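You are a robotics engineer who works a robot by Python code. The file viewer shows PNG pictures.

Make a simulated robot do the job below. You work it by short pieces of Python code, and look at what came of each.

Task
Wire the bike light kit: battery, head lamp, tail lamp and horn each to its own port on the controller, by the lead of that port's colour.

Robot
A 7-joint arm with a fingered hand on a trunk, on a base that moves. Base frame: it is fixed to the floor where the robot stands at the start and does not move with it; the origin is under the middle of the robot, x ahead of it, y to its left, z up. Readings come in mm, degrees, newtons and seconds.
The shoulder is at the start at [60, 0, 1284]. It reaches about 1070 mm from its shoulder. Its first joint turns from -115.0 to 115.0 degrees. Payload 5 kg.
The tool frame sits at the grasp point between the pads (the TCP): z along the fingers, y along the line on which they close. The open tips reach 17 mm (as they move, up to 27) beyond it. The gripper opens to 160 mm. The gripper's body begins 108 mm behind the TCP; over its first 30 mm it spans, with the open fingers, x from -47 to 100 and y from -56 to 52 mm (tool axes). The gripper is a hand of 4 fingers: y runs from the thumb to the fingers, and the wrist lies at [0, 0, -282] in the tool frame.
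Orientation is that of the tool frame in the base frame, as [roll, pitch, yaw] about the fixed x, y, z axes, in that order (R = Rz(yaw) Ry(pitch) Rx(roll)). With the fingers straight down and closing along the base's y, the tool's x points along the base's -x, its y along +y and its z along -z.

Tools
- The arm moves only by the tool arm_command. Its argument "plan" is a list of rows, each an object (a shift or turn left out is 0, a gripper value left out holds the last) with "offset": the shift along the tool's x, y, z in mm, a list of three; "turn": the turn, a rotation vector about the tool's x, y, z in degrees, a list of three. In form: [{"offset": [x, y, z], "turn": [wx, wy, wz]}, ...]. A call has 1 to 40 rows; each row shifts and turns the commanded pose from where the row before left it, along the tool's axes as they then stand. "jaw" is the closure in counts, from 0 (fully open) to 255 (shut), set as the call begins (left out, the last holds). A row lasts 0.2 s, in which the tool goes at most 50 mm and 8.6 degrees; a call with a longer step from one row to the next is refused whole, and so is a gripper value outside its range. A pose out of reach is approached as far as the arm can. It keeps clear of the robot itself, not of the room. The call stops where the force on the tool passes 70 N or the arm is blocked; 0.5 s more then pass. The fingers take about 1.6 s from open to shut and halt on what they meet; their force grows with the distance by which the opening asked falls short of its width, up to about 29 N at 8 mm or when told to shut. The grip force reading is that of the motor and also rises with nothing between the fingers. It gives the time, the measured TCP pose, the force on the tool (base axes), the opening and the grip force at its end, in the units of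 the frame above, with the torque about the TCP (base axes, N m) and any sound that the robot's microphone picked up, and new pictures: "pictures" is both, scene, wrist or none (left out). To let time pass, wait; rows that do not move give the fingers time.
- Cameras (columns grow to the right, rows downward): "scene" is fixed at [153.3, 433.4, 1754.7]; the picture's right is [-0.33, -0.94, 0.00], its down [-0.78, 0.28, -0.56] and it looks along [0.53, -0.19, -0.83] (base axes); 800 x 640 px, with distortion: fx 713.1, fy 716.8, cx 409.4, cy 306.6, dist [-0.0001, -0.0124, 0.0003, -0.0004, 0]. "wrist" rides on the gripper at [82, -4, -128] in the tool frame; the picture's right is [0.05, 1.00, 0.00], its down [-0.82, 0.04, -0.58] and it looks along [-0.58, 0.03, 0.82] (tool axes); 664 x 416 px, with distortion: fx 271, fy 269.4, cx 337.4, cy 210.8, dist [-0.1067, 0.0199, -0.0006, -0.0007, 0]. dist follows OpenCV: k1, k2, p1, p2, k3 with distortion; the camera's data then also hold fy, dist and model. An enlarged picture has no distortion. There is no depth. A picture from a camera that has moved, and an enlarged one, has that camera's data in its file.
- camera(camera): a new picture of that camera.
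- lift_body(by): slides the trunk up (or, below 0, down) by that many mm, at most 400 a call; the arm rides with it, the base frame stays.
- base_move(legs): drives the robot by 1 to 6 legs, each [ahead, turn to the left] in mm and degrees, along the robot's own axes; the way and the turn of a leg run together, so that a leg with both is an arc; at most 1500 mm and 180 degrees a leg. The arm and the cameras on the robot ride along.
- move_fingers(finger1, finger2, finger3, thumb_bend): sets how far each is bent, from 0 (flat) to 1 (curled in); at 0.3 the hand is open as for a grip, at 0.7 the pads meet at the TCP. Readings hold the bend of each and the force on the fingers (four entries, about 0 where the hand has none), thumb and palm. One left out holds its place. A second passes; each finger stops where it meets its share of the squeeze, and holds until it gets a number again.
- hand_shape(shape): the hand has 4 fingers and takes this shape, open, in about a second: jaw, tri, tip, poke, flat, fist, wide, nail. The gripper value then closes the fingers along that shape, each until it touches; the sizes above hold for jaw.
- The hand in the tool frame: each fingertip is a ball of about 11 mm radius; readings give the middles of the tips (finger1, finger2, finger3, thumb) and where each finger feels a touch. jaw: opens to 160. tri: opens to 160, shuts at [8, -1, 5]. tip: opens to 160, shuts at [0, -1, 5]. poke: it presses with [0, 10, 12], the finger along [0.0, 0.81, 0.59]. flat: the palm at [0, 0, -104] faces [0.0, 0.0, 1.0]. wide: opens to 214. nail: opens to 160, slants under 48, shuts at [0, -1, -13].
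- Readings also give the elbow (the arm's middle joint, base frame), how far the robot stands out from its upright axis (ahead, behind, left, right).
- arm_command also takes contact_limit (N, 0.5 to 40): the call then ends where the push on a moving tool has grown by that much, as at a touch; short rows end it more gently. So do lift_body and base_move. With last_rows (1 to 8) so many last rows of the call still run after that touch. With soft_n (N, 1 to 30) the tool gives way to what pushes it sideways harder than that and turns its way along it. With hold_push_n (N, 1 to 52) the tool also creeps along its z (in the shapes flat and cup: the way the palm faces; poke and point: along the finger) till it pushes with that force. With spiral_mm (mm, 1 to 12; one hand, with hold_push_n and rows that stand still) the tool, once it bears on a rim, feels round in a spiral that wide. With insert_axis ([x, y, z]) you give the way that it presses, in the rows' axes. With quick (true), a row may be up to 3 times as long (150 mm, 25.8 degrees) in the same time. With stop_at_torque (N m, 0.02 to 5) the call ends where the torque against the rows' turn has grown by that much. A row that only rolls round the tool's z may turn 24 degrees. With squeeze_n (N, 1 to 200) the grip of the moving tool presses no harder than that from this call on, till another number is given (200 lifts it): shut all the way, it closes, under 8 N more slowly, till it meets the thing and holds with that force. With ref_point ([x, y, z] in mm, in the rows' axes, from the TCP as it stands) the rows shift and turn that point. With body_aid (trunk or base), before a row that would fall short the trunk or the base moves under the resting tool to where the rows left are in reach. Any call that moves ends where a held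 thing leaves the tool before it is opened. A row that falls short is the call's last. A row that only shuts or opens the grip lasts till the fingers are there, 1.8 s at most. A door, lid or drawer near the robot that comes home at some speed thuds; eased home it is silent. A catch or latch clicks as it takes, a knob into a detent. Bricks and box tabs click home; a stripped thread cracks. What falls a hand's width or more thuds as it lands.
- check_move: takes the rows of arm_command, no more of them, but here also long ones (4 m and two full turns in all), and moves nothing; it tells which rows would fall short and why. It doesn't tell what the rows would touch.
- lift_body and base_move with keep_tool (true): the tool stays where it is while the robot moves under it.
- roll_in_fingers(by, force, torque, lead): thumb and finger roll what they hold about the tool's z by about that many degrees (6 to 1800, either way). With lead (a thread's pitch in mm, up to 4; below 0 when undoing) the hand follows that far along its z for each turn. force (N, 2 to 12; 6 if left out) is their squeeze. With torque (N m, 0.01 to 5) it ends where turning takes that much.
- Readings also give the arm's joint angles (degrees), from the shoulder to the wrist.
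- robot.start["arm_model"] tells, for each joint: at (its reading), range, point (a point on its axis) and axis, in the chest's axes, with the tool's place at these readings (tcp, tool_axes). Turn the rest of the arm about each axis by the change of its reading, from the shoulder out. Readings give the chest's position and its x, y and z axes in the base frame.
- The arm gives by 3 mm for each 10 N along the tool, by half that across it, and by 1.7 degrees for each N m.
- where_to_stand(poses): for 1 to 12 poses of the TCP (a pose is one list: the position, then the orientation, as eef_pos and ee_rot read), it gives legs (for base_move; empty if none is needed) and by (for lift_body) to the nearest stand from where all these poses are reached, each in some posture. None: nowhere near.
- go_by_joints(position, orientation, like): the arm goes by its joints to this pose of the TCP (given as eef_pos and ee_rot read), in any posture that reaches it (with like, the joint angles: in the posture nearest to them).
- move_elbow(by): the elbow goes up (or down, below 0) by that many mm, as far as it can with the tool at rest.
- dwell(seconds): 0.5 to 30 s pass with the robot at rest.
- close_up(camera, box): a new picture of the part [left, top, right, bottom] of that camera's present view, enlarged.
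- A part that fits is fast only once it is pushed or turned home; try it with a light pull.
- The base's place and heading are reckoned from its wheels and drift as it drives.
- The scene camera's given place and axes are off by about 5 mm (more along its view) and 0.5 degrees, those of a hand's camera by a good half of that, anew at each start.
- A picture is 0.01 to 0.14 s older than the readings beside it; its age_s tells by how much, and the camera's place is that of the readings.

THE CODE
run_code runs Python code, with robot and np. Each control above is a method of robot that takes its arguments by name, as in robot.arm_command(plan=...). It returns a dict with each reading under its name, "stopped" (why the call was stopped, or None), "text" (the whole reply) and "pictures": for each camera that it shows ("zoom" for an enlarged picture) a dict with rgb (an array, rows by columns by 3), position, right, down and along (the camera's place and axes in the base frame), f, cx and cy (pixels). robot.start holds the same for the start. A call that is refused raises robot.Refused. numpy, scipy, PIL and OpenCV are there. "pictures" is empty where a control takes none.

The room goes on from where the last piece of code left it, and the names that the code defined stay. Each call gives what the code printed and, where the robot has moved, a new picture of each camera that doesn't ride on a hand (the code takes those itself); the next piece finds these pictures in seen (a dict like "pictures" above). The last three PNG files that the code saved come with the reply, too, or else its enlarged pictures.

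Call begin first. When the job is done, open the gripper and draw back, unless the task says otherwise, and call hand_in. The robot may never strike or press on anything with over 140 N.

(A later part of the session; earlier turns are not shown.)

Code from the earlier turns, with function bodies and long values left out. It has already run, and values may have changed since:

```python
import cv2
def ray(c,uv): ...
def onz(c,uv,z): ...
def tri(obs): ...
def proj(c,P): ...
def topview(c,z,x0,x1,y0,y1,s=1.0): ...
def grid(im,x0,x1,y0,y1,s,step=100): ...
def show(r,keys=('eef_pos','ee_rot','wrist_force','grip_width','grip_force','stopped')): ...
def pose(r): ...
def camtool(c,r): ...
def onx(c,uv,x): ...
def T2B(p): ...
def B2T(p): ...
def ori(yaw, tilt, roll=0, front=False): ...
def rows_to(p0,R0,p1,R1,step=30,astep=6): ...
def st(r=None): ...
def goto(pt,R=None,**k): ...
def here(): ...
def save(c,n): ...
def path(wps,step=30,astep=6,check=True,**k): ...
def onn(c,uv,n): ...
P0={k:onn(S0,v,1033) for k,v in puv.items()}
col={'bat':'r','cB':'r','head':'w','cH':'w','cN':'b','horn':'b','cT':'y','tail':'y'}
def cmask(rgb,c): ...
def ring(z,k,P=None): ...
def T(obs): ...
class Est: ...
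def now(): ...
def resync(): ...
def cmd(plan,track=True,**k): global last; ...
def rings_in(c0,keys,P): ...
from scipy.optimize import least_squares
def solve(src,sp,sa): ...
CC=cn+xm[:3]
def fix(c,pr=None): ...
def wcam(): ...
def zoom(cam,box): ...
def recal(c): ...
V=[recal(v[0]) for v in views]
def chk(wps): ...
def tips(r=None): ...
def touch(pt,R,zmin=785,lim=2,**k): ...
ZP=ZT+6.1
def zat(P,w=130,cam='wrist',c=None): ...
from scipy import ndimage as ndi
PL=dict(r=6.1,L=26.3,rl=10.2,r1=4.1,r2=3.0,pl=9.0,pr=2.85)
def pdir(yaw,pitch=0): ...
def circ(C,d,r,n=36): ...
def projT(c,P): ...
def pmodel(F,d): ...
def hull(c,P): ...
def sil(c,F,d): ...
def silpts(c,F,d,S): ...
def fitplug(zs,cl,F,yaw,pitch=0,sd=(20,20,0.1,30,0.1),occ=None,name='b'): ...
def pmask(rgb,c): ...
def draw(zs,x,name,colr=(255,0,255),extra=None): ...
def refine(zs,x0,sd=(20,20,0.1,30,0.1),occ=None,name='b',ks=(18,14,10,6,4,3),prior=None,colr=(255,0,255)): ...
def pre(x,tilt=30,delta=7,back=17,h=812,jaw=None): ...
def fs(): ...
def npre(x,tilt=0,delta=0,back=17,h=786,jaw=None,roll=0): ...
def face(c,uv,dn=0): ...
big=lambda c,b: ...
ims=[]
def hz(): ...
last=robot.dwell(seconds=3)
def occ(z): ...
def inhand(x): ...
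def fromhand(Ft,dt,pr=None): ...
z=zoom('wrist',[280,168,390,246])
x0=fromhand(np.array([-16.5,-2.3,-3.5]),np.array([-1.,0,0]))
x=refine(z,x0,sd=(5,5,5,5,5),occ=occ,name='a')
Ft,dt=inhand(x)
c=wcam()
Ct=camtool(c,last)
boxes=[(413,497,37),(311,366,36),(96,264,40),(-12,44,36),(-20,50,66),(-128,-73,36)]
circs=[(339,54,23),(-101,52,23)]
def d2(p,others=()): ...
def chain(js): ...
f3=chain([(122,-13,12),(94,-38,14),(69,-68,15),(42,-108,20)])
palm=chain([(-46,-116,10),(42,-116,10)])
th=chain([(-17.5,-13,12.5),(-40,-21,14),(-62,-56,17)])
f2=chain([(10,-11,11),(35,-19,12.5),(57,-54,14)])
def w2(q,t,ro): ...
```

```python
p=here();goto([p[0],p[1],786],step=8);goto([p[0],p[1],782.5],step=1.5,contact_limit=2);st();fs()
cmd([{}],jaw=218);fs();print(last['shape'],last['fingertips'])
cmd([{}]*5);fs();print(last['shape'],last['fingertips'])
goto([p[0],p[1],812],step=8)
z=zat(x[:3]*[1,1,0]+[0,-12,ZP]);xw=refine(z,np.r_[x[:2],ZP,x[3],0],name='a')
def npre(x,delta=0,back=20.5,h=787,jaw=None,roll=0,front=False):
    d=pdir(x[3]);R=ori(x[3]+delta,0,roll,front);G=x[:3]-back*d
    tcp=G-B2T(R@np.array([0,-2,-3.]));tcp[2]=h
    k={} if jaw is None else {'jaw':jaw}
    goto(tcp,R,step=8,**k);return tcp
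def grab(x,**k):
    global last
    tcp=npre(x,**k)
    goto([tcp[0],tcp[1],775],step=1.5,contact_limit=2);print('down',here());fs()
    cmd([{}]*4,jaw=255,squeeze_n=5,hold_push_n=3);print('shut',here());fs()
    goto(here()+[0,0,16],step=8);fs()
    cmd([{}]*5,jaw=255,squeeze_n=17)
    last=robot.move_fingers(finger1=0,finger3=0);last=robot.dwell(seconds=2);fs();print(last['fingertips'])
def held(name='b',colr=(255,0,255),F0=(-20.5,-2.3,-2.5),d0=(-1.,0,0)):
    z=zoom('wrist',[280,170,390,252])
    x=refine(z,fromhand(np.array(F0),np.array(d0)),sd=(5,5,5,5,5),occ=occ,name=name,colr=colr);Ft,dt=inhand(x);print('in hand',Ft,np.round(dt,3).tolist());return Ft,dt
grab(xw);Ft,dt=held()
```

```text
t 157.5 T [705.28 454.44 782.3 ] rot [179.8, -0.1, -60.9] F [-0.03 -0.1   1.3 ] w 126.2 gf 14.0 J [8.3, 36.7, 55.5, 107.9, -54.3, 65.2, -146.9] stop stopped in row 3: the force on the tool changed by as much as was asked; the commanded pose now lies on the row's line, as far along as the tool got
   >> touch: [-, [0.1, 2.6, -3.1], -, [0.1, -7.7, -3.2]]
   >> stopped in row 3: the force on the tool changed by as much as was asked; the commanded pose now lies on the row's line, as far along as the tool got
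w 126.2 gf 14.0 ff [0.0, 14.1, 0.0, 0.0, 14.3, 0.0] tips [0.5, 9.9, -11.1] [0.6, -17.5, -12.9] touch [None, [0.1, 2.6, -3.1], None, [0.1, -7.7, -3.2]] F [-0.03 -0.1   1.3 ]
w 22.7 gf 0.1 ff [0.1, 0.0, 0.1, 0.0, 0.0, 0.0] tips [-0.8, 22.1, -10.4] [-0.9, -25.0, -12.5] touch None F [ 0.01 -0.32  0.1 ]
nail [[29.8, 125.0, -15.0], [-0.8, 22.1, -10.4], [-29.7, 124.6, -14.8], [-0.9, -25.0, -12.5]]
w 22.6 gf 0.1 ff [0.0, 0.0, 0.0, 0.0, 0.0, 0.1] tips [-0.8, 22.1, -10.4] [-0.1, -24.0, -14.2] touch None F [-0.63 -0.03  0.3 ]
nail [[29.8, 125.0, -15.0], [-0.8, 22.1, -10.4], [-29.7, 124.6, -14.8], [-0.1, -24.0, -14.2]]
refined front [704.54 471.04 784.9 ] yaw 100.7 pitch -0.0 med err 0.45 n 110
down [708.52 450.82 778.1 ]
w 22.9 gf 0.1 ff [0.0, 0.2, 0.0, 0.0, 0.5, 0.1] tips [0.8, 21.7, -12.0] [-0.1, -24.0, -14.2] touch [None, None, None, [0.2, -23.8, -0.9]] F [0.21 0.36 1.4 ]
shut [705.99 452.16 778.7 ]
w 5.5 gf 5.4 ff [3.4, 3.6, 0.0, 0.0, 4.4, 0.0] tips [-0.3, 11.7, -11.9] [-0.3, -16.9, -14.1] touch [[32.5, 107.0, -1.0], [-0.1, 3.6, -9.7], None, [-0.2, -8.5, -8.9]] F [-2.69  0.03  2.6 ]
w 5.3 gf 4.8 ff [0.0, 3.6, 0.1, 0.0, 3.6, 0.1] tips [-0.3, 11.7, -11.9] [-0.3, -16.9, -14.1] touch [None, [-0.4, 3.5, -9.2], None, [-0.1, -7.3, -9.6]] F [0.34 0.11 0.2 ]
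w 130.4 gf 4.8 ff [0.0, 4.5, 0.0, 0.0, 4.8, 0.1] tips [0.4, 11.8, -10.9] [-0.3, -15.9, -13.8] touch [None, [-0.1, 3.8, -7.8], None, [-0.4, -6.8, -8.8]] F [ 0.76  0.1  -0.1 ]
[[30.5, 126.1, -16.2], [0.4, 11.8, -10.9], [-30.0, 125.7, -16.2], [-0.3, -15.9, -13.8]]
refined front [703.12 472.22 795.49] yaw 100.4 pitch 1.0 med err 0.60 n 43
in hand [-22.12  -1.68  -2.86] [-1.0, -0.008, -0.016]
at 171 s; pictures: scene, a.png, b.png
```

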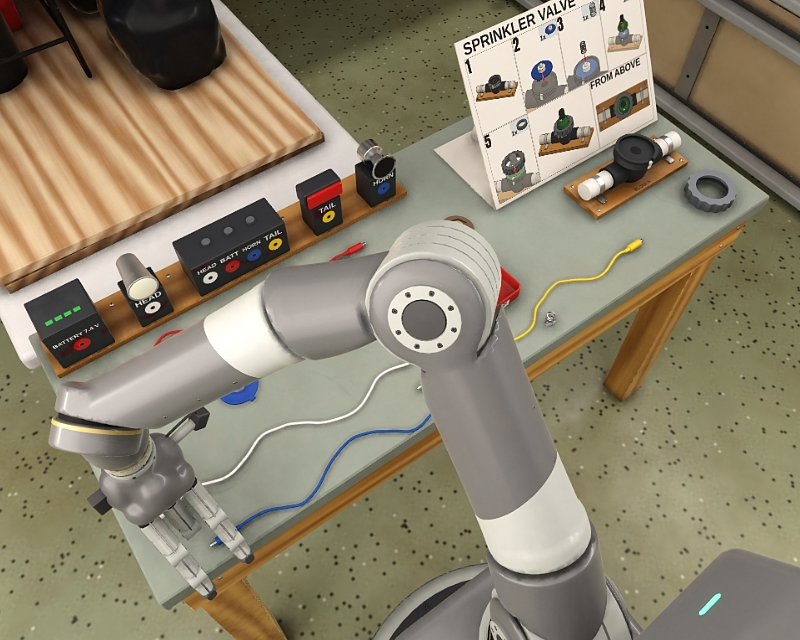

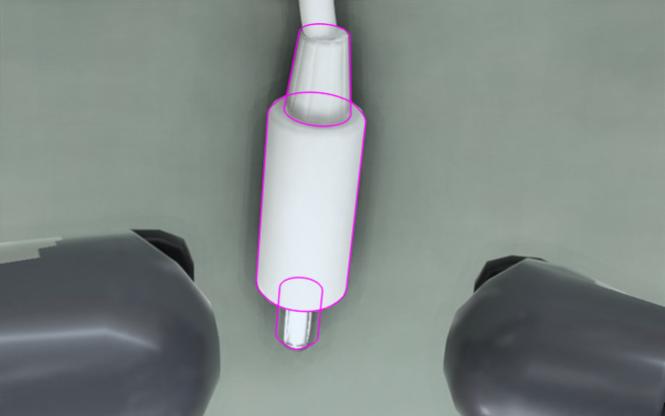

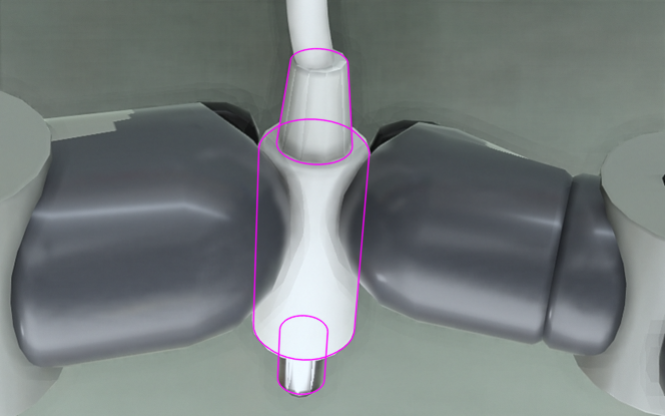

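```python
ims=[]
for s in (9,13,17):
    cmd([{}]*6,jaw=255,squeeze_n=s);fs();ims.append(hz()['rgb'])
print(last['text'])
last=robot.move_fingers(finger1=0,finger3=0);last=robot.dwell(seconds=2);fs();ims.append(hz()['rgb'])
save(np.vstack([np.hstack(ims[:2]),np.hstack(ims[2:])]),'a')
Ft,dt=held(F0=Ft)
```

```text
w 2.8 gf 8.4 ff [0.1, 6.9, 0.1, 0.0, 7.3, 0.0] tips [-0.3, 10.7, -10.9] [-0.3, -15.9, -13.8] touch [None, [0.4, 4.1, -8.4], None, [1.0, -7.3, -9.3]] F [-0.07  0.12 -0.4 ]
w 3.3 gf 4.8 ff [0.0, 4.4, 0.0, 0.0, 4.4, 0.0] tips [-0.3, 10.7, -10.9] [-0.3, -15.9, -13.8] touch [None, [-0.3, 4.1, -8.5], None, [0.2, -6.8, -9.1]] F [0.12 0.07 0.1 ]
w 3.3 gf 4.8 ff [0.0, 4.4, 0.0, 0.0, 4.5, 0.1] tips [-0.3, 10.7, -10.9] [-0.3, -15.9, -13.8] touch [None, [0.6, 4.8, -7.8], None, [0.1, -7.2, -9.4]] F [-0.78 -0.19 -0.6 ]
t: 176.0
eef_pos: [556.4, 625.3, 792.6]
ee_rot: [179.6, 0.1, -63.3]
wrist_force: [-0.7, -0.4, -0.6]
mean force: [0.32, 0.1, -0.3]
torque: [-0.02, 0.01, 0.0]
grip_width: 3.3
grip_force: 4.8
shape: nail
bend: [0.12, 0.74, 0.11, 0.59]
finger forces: [0.0, 4.4, 0.0, 0.0, 4.5, 0.1]
fingertips: [[29.4, 113.6, -6.9], [-0.3, 10.7, -10.9], [-29.5, 113.8, -5.7], [-0.3, -15.9, -13.8]]
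touch: [-, [0.6, 4.8, -7.8], -, [0.1, -7.2, -9.4]]
joint angles: [9.2, 35.3, 55.8, 107.9, -52.8, 65.7, -146.4]
elbow: [470.3, 295.5, 1266.2]
joints allow a turn about the tool's z of: [360.0, -30.0]
trunk travel left (down, up): [-574.0, 416.0]
robot x, y, heading: [174.7, 216.8, 15.9]
stands out: [567.0, 302.0, 355.0, 345.0]
chest position: [171.8, 217.3, 964.1]
chest axes: [[0.9618, 0.2736, -0.0001], [-0.2736, 0.9618, -0.0001], [0.0, 0.0001, 1.0]]
w 129.4 gf 4.5 ff [0.1, 4.4, 0.1, 0.0, 4.5, 0.1] tips [-0.3, 10.7, -10.9] [-0.3, -15.9, -13.8] touch [None, [0.4, 4.0, -7.9], None, [0.2, -7.0, -8.8]] F [-0.49 -0.28  0.  ]
refined front [703.04 472.38 794.85] yaw 100.3 pitch 2.3 med err 0.43 n 41
in hand [-22.3   -1.64  -2.22] [-0.999, -0.009, -0.038]
at 179 s; pictures: scene, a.png, b.png
```

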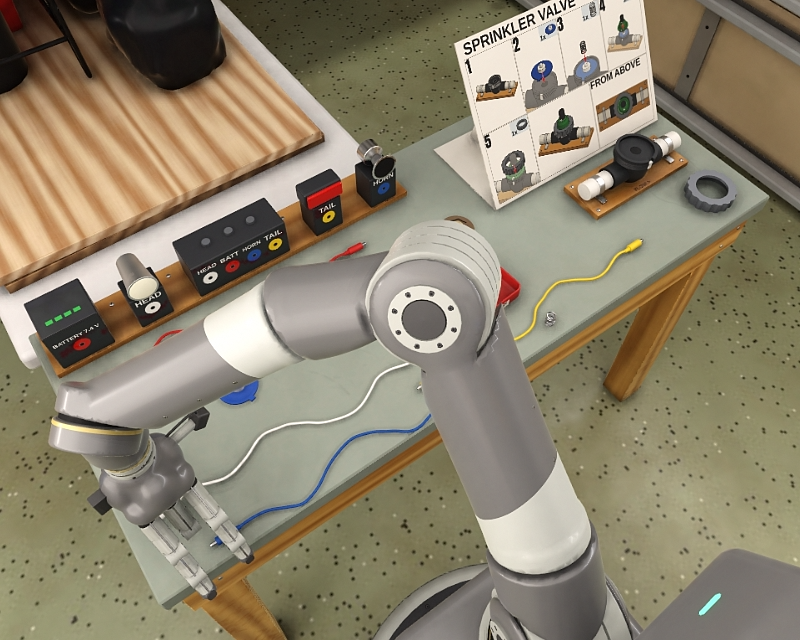

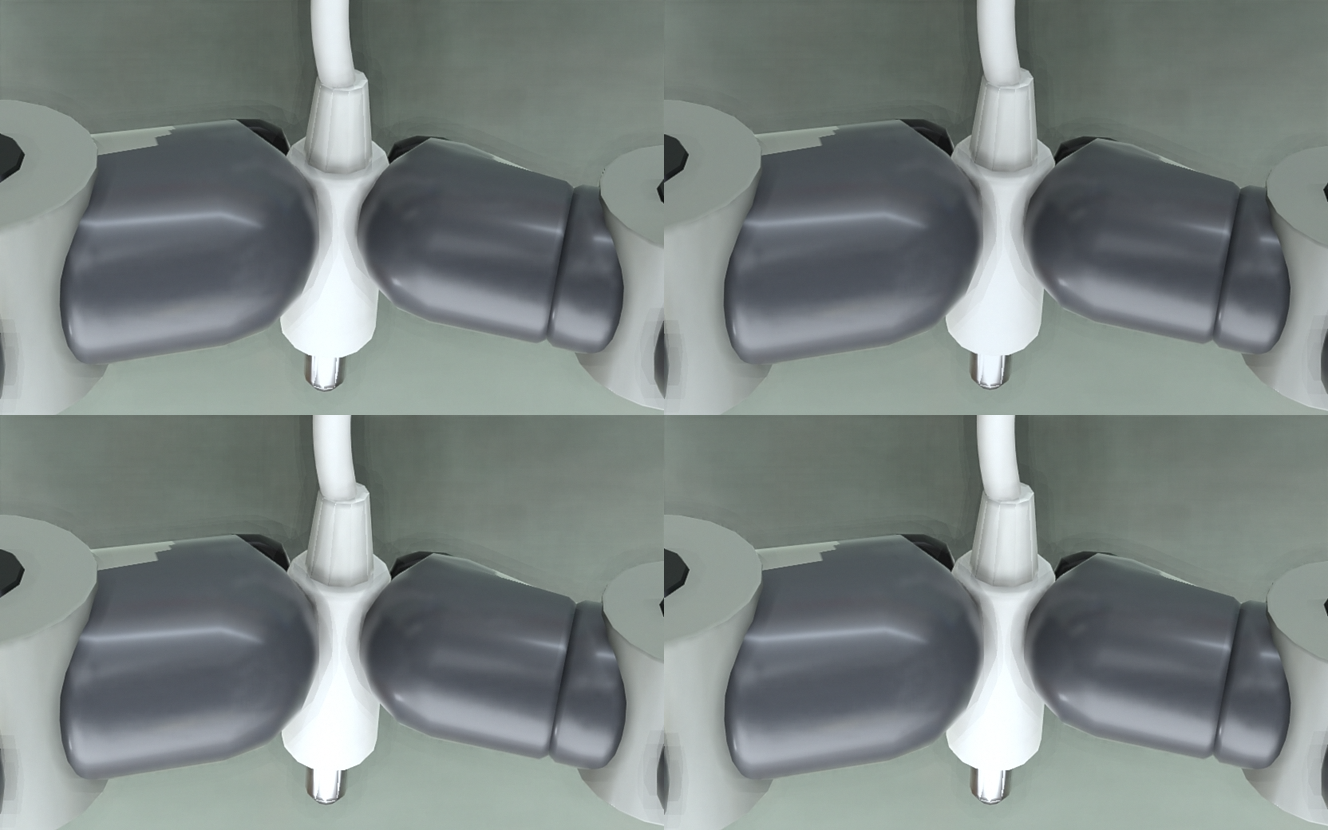

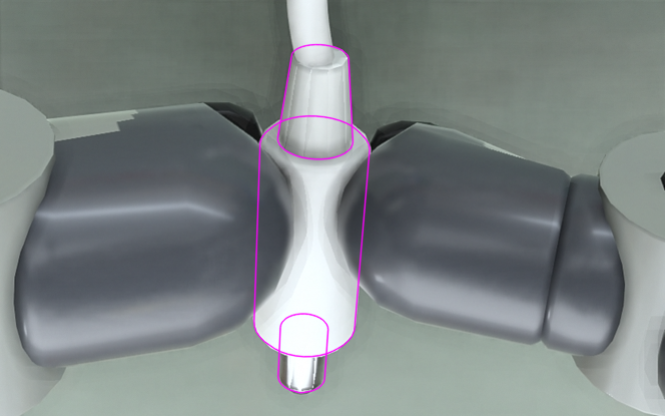

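```python
def putdown():
    p=here();goto([p[0],p[1],787],step=8);goto([p[0],p[1],776],step=1.5,contact_limit=1.5)
    cmd([{}]*3,jaw=218);goto([p[0],p[1],812],step=8)
def grab(x,up=2.8,**k):
    global last
    tcp=npre(x,**k)
    goto([tcp[0],tcp[1],775],step=1.5,contact_limit=2);print('down',here())
    cmd([{'offset':[0,0,-up]},{}])
    cmd([{}]*6,jaw=255,squeeze_n=5);print('shut',B2T(pose(last)[0]));fs()
    cmd([{}]*3,jaw=255,squeeze_n=9);fs()
    goto(here()+[0,0,16],step=8);fs()
    for s in (13,17): cmd([{}]*4,jaw=255,squeeze_n=s);fs()
    last=robot.move_fingers(finger1=0,finger3=0);last=robot.dwell(seconds=2);fs();print(last['fingertips'])
putdown()
z=zat(xw[:3]+[0,-12,0]);xw=refine(z,xw,name='a')
grab(xw,back=20);Ft,dt=held()
```

```text
refined front [705.08 471.25 784.9 ] yaw 99.4 pitch -0.0 med err 0.01 n 108
down [707.04 453.31 779.3 ]
shut [707.18 451.61 781.9 ]
w 3.8 gf 4.9 ff [3.1, 3.5, 0.6, 0.1, 3.7, 0.0] tips [0.5, 11.2, -12.1] [-0.3, -16.0, -14.0] touch [[31.1, 106.7, 1.0], [-0.1, 3.1, -6.3], [-28.4, 97.5, 1.9], [-1.1, -6.9, -8.0]] F [-3.84 -1.09  2.7 ]
w 3.8 gf 5.1 ff [2.3, 4.0, 0.0, 0.0, 3.6, 0.0] tips [0.5, 11.2, -12.1] [-0.3, -16.0, -14.0] touch [[31.4, 109.3, 2.4], [0.7, 2.6, -6.2], None, [-1.4, -7.1, -6.4]] F [-1.48 -0.83  2.6 ]
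w 2.9 gf 9.8 ff [0.0, 6.9, 0.0, 0.0, 6.8, 0.1] tips [0.5, 11.2, -12.1] [-0.3, -16.0, -14.0] touch [None, [-0.1, 4.0, -3.9], None, [-0.3, -6.9, -4.1]] F [-0.1   0.76  0.3 ]
w 2.3 gf 12.5 ff [0.1, 11.3, 0.1, 0.0, 10.9, 0.1] tips [-0.3, 11.6, -11.0] [0.1, -16.4, -13.1] touch [None, [0.6, 4.6, -2.8], None, [-0.7, -7.0, -3.4]] F [-0.    0.73 -0.3 ]
w 1.9 gf 17.1 ff [0.1, 14.4, 0.0, 0.0, 14.5, 0.0] tips [-0.3, 11.6, -11.0] [0.1, -16.4, -13.1] touch [None, [-0.6, 4.2, -2.6], None, [-0.3, -6.5, -4.6]] F [ 0.   -0.73 -0.3 ]
w 127.4 gf 14.5 ff [0.1, 14.5, 0.0, 0.0, 14.5, 0.1] tips [-0.3, 11.6, -11.0] [0.1, -16.4, -13.1] touch [None, [0.2, 4.7, -3.4], None, [-0.5, -7.2, -4.7]] F [-0.67  0.19  0.4 ]
[[30.3, 123.3, -12.6], [-0.3, 11.6, -11.0], [-30.1, 112.3, -4.7], [0.1, -16.4, -13.1]]
refined front [706.65 472.3  800.77] yaw 99.1 pitch 2.3 med err 0.56 n 45
in hand [-21.33  -1.77  -1.63] [-0.999, -0.004, -0.038]
at 198 s; pictures: scene, a.png, b.png
```

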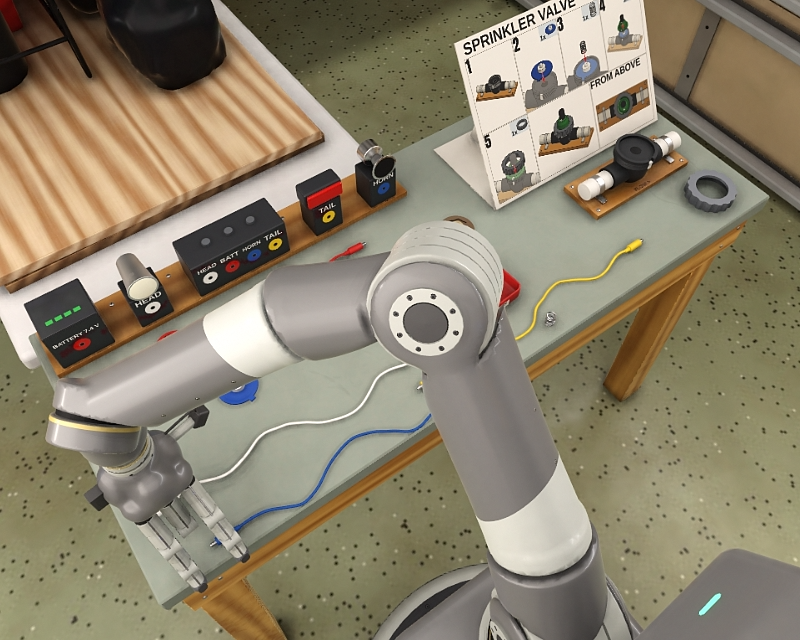

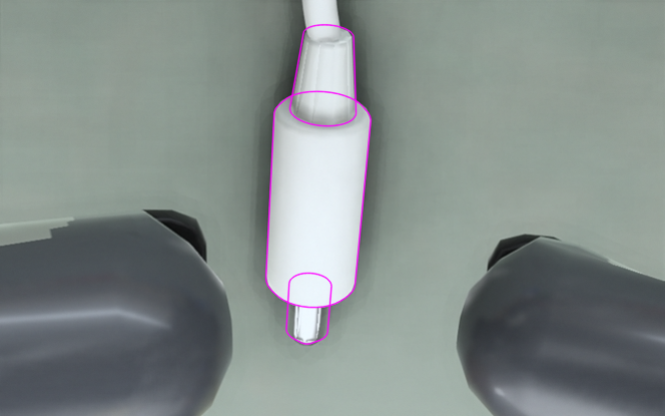

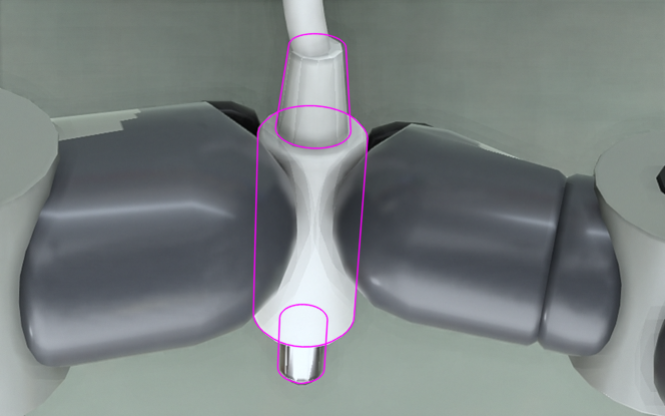

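```python
YP=0.66
Ft=np.array([-20.5,-1.8,-2.7]);dt=np.array([-1.,0,0])
def tcp_for(Fw,R): return np.array(Fw,float)-B2T(R@Ft)
R=ori(YP,0,26)
path([([715,440,900],None),([820,400,960],ori(50,0,10)),([930,345,930],R)],step=15,astep=4);st();fs()
last=robot.move_fingers(finger1=0,finger3=0)
goto(tcp_for(P0['head']+[-35,0,0],R),R,step=10);st();fs();print(last['fingertips'])
c=wcam();save(c,'a')
z=zoom('wrist',[260,185,410,300]);save(z,'b')
```

```text
t 204.8 T [928.8  344.52 931.4 ] rot [153.8, 0.2, -163.7] F [-0.64 -0.44  1.2 ] w 127.4 gf 14.5 J [20.0, 42.0, 43.5, 70.6, -25.8, 82.4, -99.9] stop None
   >> touch: [-, [0.2, 3.6, -3.4], -, [0.5, -6.3, -3.8]]
w 127.4 gf 14.5 ff [0.1, 14.6, 0.0, 0.0, 15.4, 0.0] tips [-0.1, 10.6, -12.0] [0.1, -16.4, -13.1] touch [None, [0.2, 3.6, -3.4], None, [0.5, -6.3, -3.8]] F [-0.64 -0.44  1.2 ]
t 208.4 T [946.83 342.12 824.9 ] rot [153.9, 0.2, -163.6] F [ 0.21 -1.1  -0.6 ] w 129.9 gf 14.6 J [18.9, 50.2, 41.2, 73.0, -24.9, 71.2, -98.8] stop None
   >> touch: [-, [-0.2, 4.3, -3.5], -, [0.6, -7.9, -4.0]]
w 129.9 gf 14.6 ff [0.1, 14.7, 0.0, 0.0, 15.3, 0.0] tips [-0.1, 10.6, -12.0] [0.1, -16.4, -13.1] touch [None, [-0.2, 4.3, -3.5], None, [0.6, -7.9, -4.0]] F [ 0.21 -1.1  -0.6 ]
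[[29.4, 126.8, -16.7], [-0.1, 10.6, -12.0], [-30.9, 117.0, -7.9], [0.1, -16.4, -13.1]]
at 208 s; pictures: scene, a.png, b.png
```

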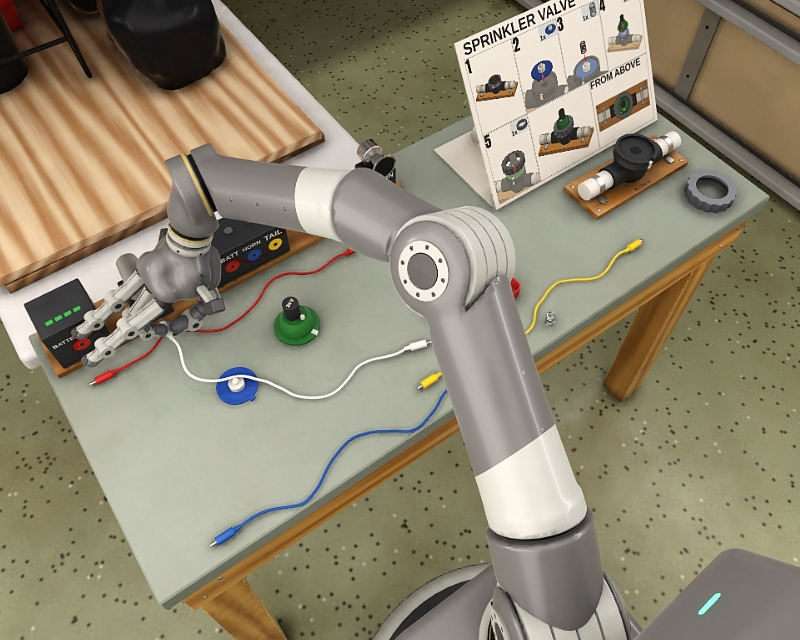

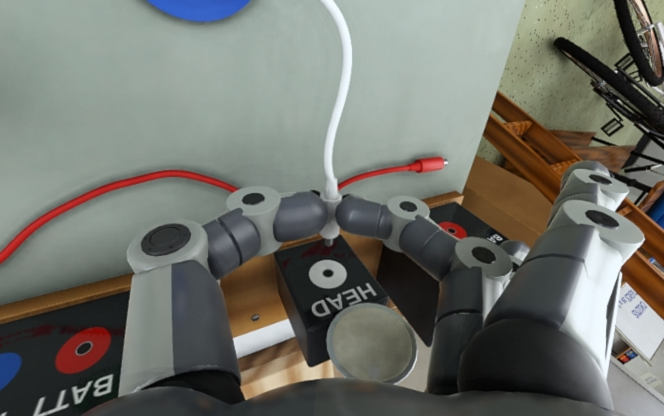

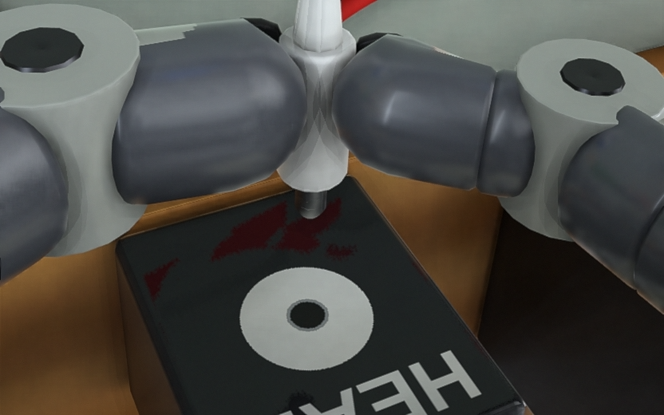

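```python
def ringfit(z,k,P,excl=None):
    # edge fit of the coloured ring's rim on the face plane; robust to occlusion
    I=cv2.GaussianBlur(z['rgb'].astype(np.float32),(0,0),1.0);th=np.linspace(0,2*np.pi,120,endpoint=False)
    C=np.array(P,float);rad=12.55;ex=excl if excl is not None else np.zeros(I.shape[:2],bool)
    ey=pdir(YP+90);ez=np.array([0,0,1.])
    for k_ in (4,2,1,0.6):
        rs=rad+np.linspace(-k_,k_,41);pts=[]
        for a in th:
            e=np.cos(a)*ey+np.sin(a)*ez;u=projT(z,C+np.outer(rs,e))
            if (u<2).any() or (u[:,0]>I.shape[1]-3).any() or (u[:,1]>I.shape[0]-3).any(): continue
            if ex[u[:,1].astype(int),u[:,0].astype(int)].any(): continue
            pr=np.stack([ndi.map_coordinates(I[...,ch],[u[:,1],u[:,0]],order=1) for ch in range(3)],-1).max(1)
            g=pr[:-2]-pr[2:];j=g.argmax()
            if pr[0]-pr[-1]>25:
                w=np.clip(g-0.5*g[j],0,None);r_=(w*rs[1:-1]).sum()/w.sum();pts.append([r_*np.cos(a),r_*np.sin(a)])
        pts=np.array(pts)
        s=least_squares(lambda x:np.linalg.norm(pts-x[:2],axis=1)-x[2],[0,0,rad],loss='cauchy',f_scale=0.15)
        C=C+s.x[0]*ey+s.x[1]*ez;rad=s.x[2]
    return C,rad,len(pts),np.median(abs(s.fun))
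def measure(k,name='b',zprior=-2.7):
    global Ft,dt
    z=zoom('wrist',[265,168,395,298] if 0 else [245,172,415,292])
    z2=zoom('wrist',[280,170,390,252])
    x0=fromhand(Ft,dt);x=refine(z2,x0,sd=(1.5,1.5,1.5,2,1),occ=occ,name=None,ks=(10,6,4,3))
    F_,d_=inhand(x);v=F_-CC;F_=CC+v*(zprior-CC[2])/v[2]
    Ft=F_;dt=d_;x=fromhand(Ft,dt)
    ex=occ(z).astype(np.uint8)
    for Pm in pmodel(x[:3],pdir(*x[3:])):
        q,i=hull(z,Pm);cv2.fillConvexPoly(ex,q[i].astype(np.int32),1)
    C,rad,n,e=ringfit(z,k,P0[k],cv2.dilate(ex,np.ones((7,7)))>0)
    tip=x[:3]+PL['pl']*pdir(*x[3:]);ax=pdir(YP);gap=(C-tip)@ax;err=C-(tip+gap*ax)
    print('in hand',Ft,np.round(dt,3).tolist(),'plug yaw,pitch',x[3:]);print('ring',C,'rad %.2f n %d e %.2f'%(rad,n,e),'gap %.1f'%gap,'err',err)
    def ext(z,im):
        for r_ in (rad,3.4): cv2.polylines(im,[np.round(projT(z,circ(C,ax,r_))*16).astype(np.int32)],True,(0,255,0),1,cv2.LINE_AA,4)
    zz=zoom('wrist',[295,215,365,275])
    draw([z,zz],x,name,(255,0,255) if col[k]!='r' else (0,255,255),ext)
    return gap,err,rad
gap,err,rad=measure('head','a')
goto(here()+err+(gap-6)*pdir(YP),step=5);st()
gap,err,rad=measure('head','b')
```

```text
refined front [967.39 339.62 826.43] yaw 0.3 pitch 0.3 med err 0.65 n 41
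in hand [-20.38  -1.8   -2.7 ] [-1.0, -0.004, -0.003] plug yaw,pitch [0.3  0.27]
ring [1002.17  339.98  827.37] rad 12.61 n 120 e 0.02 gap 25.9 err [-0.    0.1   0.73]
t 209.7 T [965.46 342.98 824.5 ] rot [153.7, 0.4, -163.4] F [-0.66 -0.13  0.  ] w 129.9 gf 15.4 J [16.8, 52.8, 40.3, 67.2, -26.5, 74.5, -100.2] stop None
   >> touch: [-, [-0.1, 3.9, -3.2], [-36.1, 114.6, -0.3], [0.2, -7.3, -3.8]]
refined front [986.   340.53 826.18] yaw 0.5 pitch 0.6 med err 0.64 n 41
in hand [-20.41  -1.77  -2.7 ] [-1.0, -0.003, -0.005] plug yaw,pitch [0.53 0.56]
ring [1002.17  340.26  825.46] rad 12.71 n 107 e 0.02 gap 7.3 err [ 0.   -0.39 -0.91]
at 210 s; pictures: scene, a.png, b.png
```

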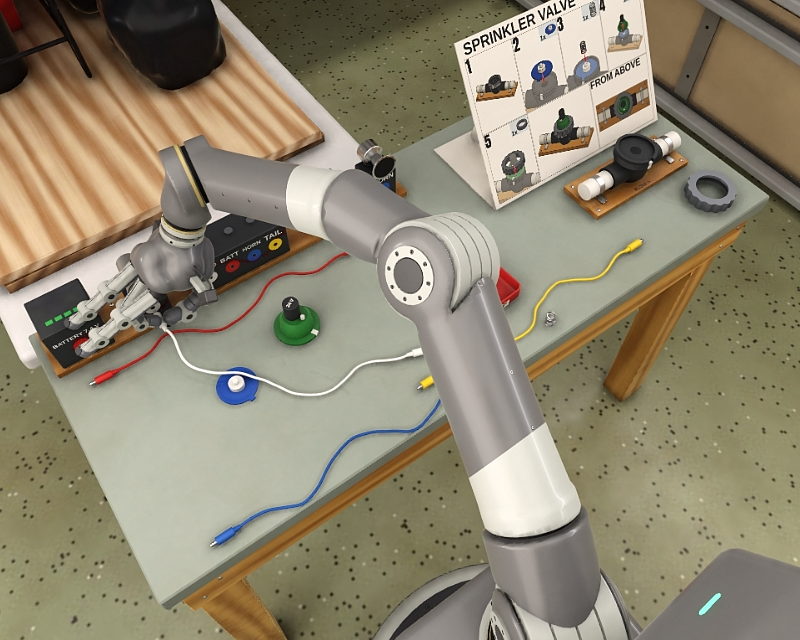

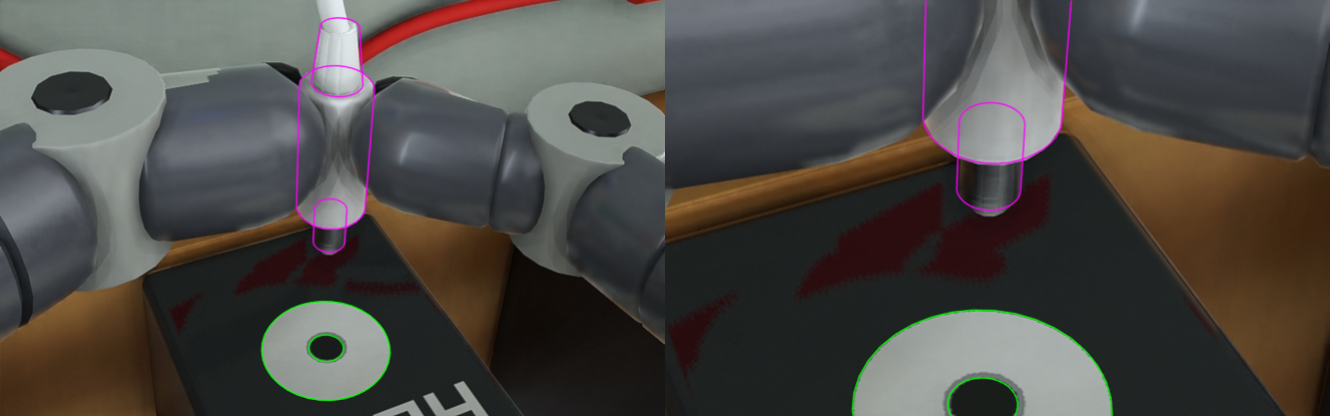

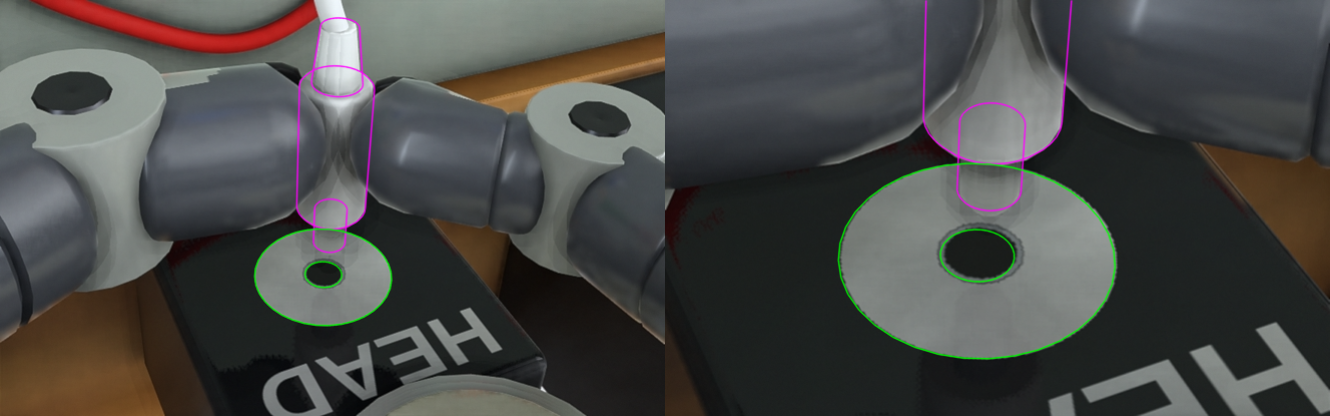

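```python
fs();print(last['fingertips'],last['bend'])
print('batt top',face(V[4],(299,226)),face(V[4],(396,229)))
R=ori(YP,0,33)
goto(here()-12*pdir(YP),step=5)
goto(tcp_for(P0['head']+[-28,1,0],R),R,step=5,astep=2)
last=robot.move_fingers(finger1=0,finger3=0);last=robot.dwell(seconds=2);print(last['fingertips'],last['bend'])
gap,err,rad=measure('head',None or 'a')
goto(here()+err+(gap-3)*pdir(YP),step=4);st();fs()
gap,err,rad=measure('head','b')
```

```text
w 129.9 gf 15.4 ff [0.1, 14.7, 0.6, 0.0, 15.4, 0.0] tips [-0.1, 10.6, -12.0] [0.1, -16.4, -13.1] touch [None, [-0.1, 3.9, -3.2], [-36.1, 114.6, -0.3], [0.2, -7.3, -3.8]] F [-0.66 -0.13  0.  ]
[[29.4, 126.8, -16.7], [-0.1, 10.6, -12.0], [-29.2, 118.2, -9.3], [0.1, -16.4, -13.1]] [0.0, 0.74, 0.07, 0.6]
batt top [1001.62  414.47  876.18] [1000.68  495.17  875.98]
[[29.4, 126.8, -16.7], [-0.1, 10.6, -12.0], [-30.2, 127.4, -18.0], [0.1, -16.4, -13.1]] [0.0, 0.74, 0.0, 0.6]
refined front [974.49 339.65 826.04] yaw 0.2 pitch 0.3 med err 0.61 n 41
in hand [-20.42  -1.83  -2.7 ] [-1.0, -0.004, -0.007] plug yaw,pitch [0.18 0.31]
ring [1002.19  338.85  826.6 ] rad 12.57 n 120 e 0.02 gap 18.8 err [ 0.01 -0.99  0.44]
t 216.4 T [970.81 340.95 825.  ] rot [147.1, 0.0, -163.6] F [-0.14  0.25 -0.1 ] w 129.9 gf 15.2 J [20.6, 55.3, 43.4, 67.0, -22.5, 73.9, -103.8] stop None
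   >> touch: [-, [0.2, 3.9, -2.9], -, [0.1, -7.1, -4.3]]
w 129.9 gf 15.2 ff [0.0, 14.7, 0.0, 0.0, 15.5, 0.0] tips [-0.1, 10.6, -12.0] [0.1, -16.4, -13.1] touch [None, [0.2, 3.9, -2.9], None, [0.1, -7.1, -4.3]] F [-0.14  0.25 -0.1 ]
refined front [991.33 338.2  826.19] yaw 0.1 pitch 0.3 med err 0.48 n 41
in hand [-20.42  -1.84  -2.7 ] [-1.0, -0.005, -0.01] plug yaw,pitch [0.05 0.31]
ring [1002.19  338.52  827.06] rad 12.45 n 93 e 0.02 gap 1.9 err [-0.    0.33  0.74]
at 216 s; pictures: scene, a.png, b.png
```

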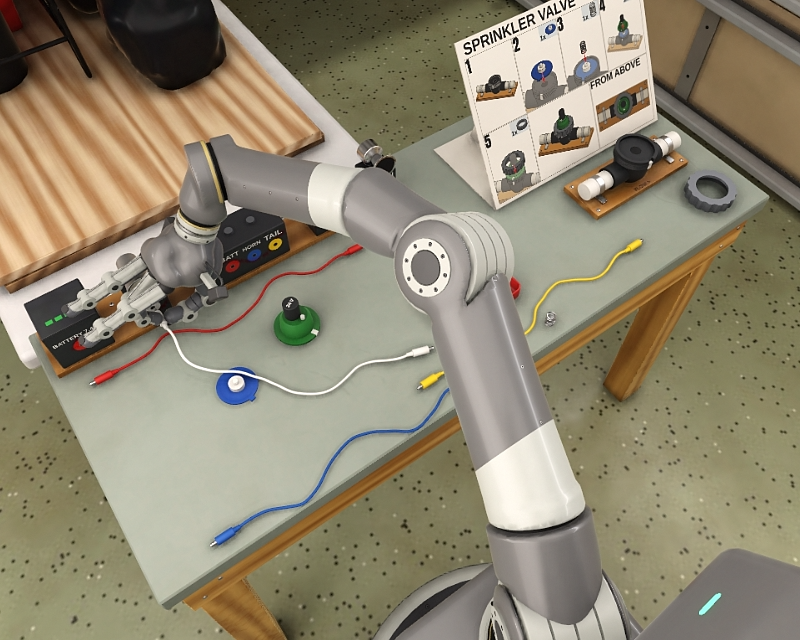

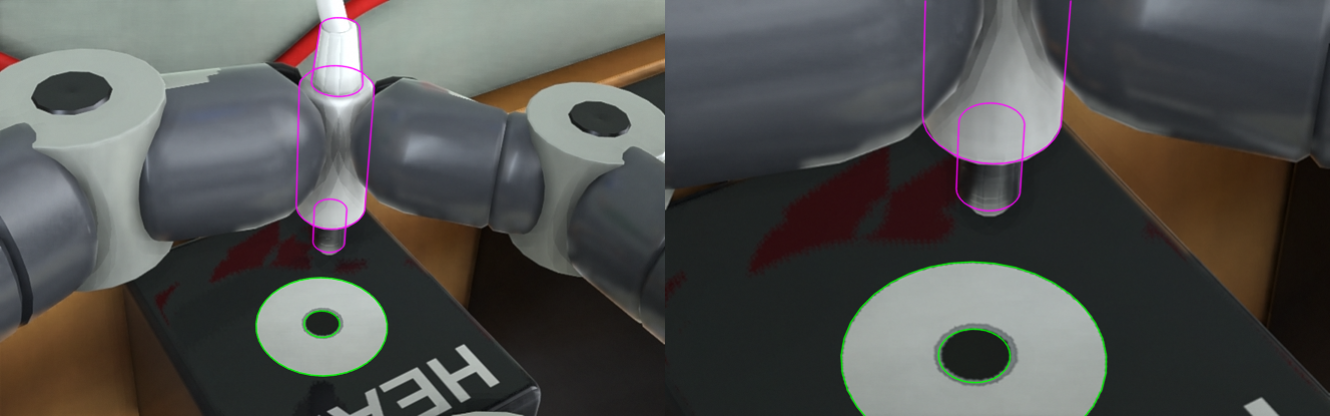

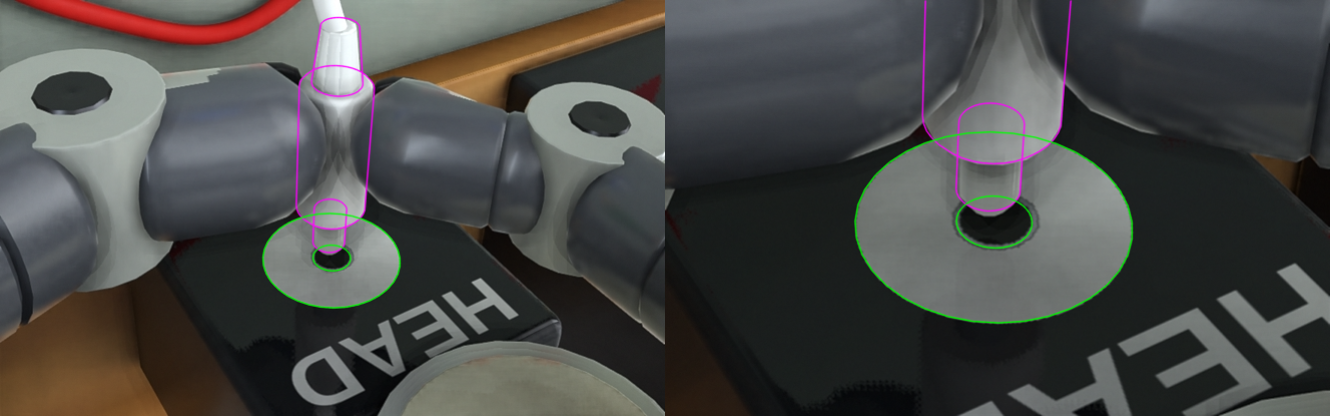

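```python
RR=12.6
def measure(k,name='b',zprior=-2.7):
    global Ft,dt
    z=zoom('wrist',[245,172,415,292])
    z2=zoom('wrist',[280,170,390,252])
    x0=fromhand(Ft,dt);x=refine(z2,x0,sd=(1.5,1.5,1.5,2,1),occ=occ,name=None,ks=(10,6,4,3))
    F_,d_=inhand(x);v=F_-CC;F_=CC+v*(zprior-CC[2])/v[2]
    Ft=F_;dt=d_;x=fromhand(Ft,dt)
    ex=occ(z).astype(np.uint8)
    for Pm in pmodel(x[:3],pdir(*x[3:])):
        q,i=hull(z,Pm);cv2.fillConvexPoly(ex,q[i].astype(np.int32),1)
    C,rad,n,e=ringfit(z,k,P0[k],cv2.dilate(ex,np.ones((7,7)))>0)
    cam=B2T(z['position']);C=cam+(C-cam)*RR/rad
    tip=x[:3]+PL['pl']*pdir(*x[3:]);ax=pdir(YP);gap=(C-tip)@ax;err=C-(tip+gap*ax)
    print('in hand',Ft,np.round(dt,3).tolist(),'plug yaw,pitch',x[3:]);print('ring',C,'rad %.2f n %d e %.2f'%(rad,n,e),'gap %.1f'%gap,'err',err)
    def ext(z,im):
        for r_ in (RR,3.4): cv2.polylines(im,[np.round(projT(z,circ(C,ax,r_))*16).astype(np.int32)],True,(0,255,0),1,cv2.LINE_AA,4)
    if name:
        zz=zoom('wrist',[295,215,365,275])
        draw([z,zz],x,name,(255,0,255) if col[k]!='r' else (0,255,255),ext)
    return gap,err,rad
def rel(v,step=1.0,hold=0,**k):
    p,R=now();rows=rows_to(p,R,p+T2B(v),R,step)+[{}]*hold
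    return cmd(rows,**k)
def snd(): return [l for l in last['text'].split('\n') if not any(l.startswith(k) for k in ('t:','eef_pos','ee_rot','wrist_force','torque','grip_','shape','bend','finger','joint','elbow','trunk','robot x','stands','chest','touch'))]
gap,err,rad=measure('head',None)
rel(err)
ax=pdir(YP)
for i in range(6):
    rel(2*ax,hold=2,contact_limit=6);print(i,B2T(pose(last)[0]),'F',B2T(last['wrist_force']),last['finger forces'],snd())
    if last['stopped'] or B2T(last['wrist_force'])[0]<-8: break
gap,err,rad=measure('head','b');fs()
```

```text
refined front [991.36 338.21 826.16] yaw -0.0 pitch 0.4 med err 0.53 n 41
in hand [-20.42  -1.85  -2.7 ] [-1.0, -0.006, -0.012] plug yaw,pitch [-0.05  0.4 ]
ring [1003.58  339.37  825.8 ] rad 12.45 n 93 e 0.02 gap 3.3 err [-0.01  1.2  -0.53]
0 [971.22 341.66 825.4 ] F [ 0.37 -0.52 -0.6 ] [0.1, 14.7, 0.0, 0.1, 15.5, 0.1] ['mean force: [0.16, -0.06, -0.17]']
1 [973.38 342.3  826.6 ] F [-0.55 -1.2  -0.7 ] [0.0, 14.7, 0.0, 0.1, 16.5, 0.0] ['mean force: [-0.69, -0.78, -0.86]']
2 [974.56 343.53 825.2 ] F [-2.89 -1.78 -0.5 ] [0.0, 14.8, 0.0, 0.0, 17.0, 0.0] ['mean force: [-1.97, -2.09, -0.59]']
3 [975.19 342.83 824.9 ] F [-4.35 -1.78 -0.6 ] [0.0, 14.6, 0.0, 0.0, 17.9, 0.0] ['mean force: [-3.86, -4.12, -1.27]']
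4 [976.58 342.95 826.8 ] F [-7.49 -3.7  -0.7 ] [0.0, 14.6, 0.1, 0.0, 18.7, 0.0] ['mean force: [-6.53, -4.49, -1.25]']
5 [978.42 343.58 825.5 ] F [-10.27  -2.5   -2.5 ] [0.0, 14.4, 0.0, 0.1, 18.7, 0.1] ['mean force: [-8.78, -5.36, -1.75]']
refined front [998.78 340.16 826.36] yaw -0.9 pitch 0.4 med err 0.54 n 41
in hand [-20.33  -2.54  -2.7 ] [-1.0, -0.016, -0.02] plug yaw,pitch [-0.86  0.36]
ring [1003.08  339.93  826.47] rad 12.49 n 56 e 0.01 gap -4.7 err [ 0.   -0.04  0.05]
w 130.6 gf 16.7 ff [0.0, 14.4, 0.0, 0.1, 18.7, 0.1] tips [-0.1, 10.6, -12.0] [0.1, -16.4, -13.1] touch [None, [3.9, 2.5, -2.4], None, [-1.6, -6.7, -4.7]] F [-10.27  -2.5   -2.5 ]
at 223 s; pictures: scene, b.png
```

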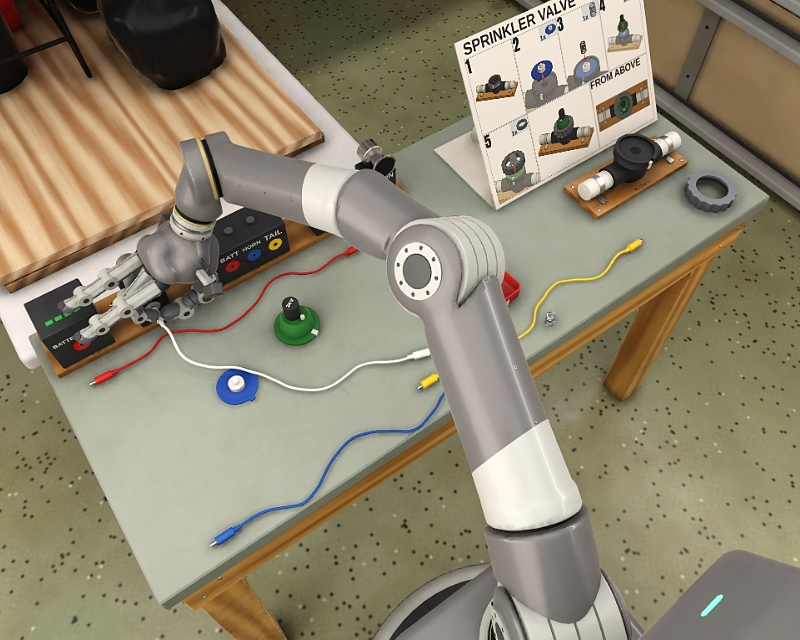

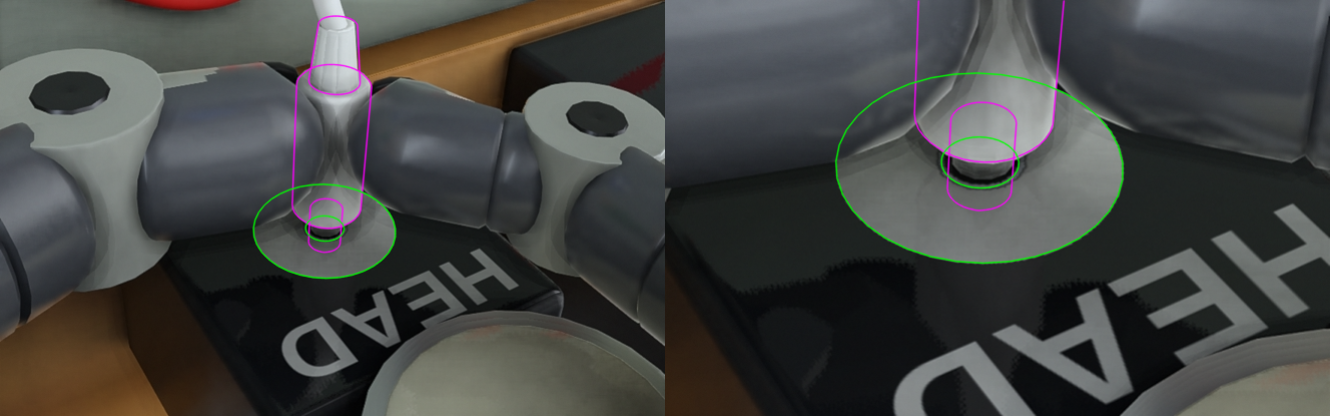

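```python
def MF(): return B2T(last.get('mean force',last['wrist_force']))
def push(n=8,lim=16,stepn=1.0):
    for i in range(n):
        F=MF();v=np.array([0,F[1],F[2]])*0.22
        v[np.abs(F)<0.6]=0
        rel(v+stepn*pdir(YP),hold=3);print(i,B2T(pose(last)[0]),'F',MF(),last['finger forces'],snd()[1:])
        if last['stopped'] or MF()[0]<-lim: break
push(2,stepn=0);push(6)
gap,err,rad=measure('head','b');fs()
```

```text
0 [978.68 343.4  826.  ] F [-7.82 -1.3  -1.05] [0.1, 14.9, 0.1, 0.1, 17.9, 0.0] []
1 [978.68 343.4  826.  ] F [-7.92 -1.33 -0.95] [0.0, 14.9, 0.1, 0.1, 17.9, 0.0] []
0 [980.56 343.07 825.8 ] F [-7.8  -1.17  1.15] [0.0, 15.6, 0.1, 0.0, 17.2, 0.1] []
1 [981.15 342.6  826.1 ] F [-8.14  1.18 -0.68] [0.0, 15.9, 0.0, 0.1, 16.2, 0.0] ['heard: snap']
2 [981.18 342.69 826.1 ] F [-7.71  0.49 -1.01] [0.0, 15.7, 0.1, 0.0, 16.2, 0.0] []
3 [981.52 342.07 826.  ] F [-9.33 -0.83 -0.4 ] [0.0, 15.3, 0.1, 0.0, 17.4, 0.0] []
4 [981.79 341.9  826.1 ] F [-11.32  -0.74   0.39] [0.1, 15.5, 0.1, 0.1, 17.3, 0.0] []
5 [981.94 342.06 825.9 ] F [-13.44  -1.95   1.84] [0.1, 16.0, 0.0, 0.1, 17.8, 0.0] []
refined front [1002.03  339.15  826.7 ] yaw -0.2 pitch 0.7 med err 0.41 n 42
in hand [-19.8   -2.25  -2.7 ] [-1.0, -0.007, -0.019] plug yaw,pitch [-0.16  0.7 ]
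ring [1001.92  339.01  826.88] rad 12.63 n 36 e 0.01 gap -8.9 err [-0.    0.15 -0.19]
w 130.5 gf 16.9 ff [0.1, 16.0, 0.0, 0.1, 17.8, 0.0] tips [-0.1, 10.6, -12.0] [0.1, -16.4, -13.1] touch [None, [1.4, 2.2, -3.0], None, [-0.1, -6.4, -4.2]] F [-13.55  -1.98   2.4 ]
at 232 s; pictures: scene, b.png
```

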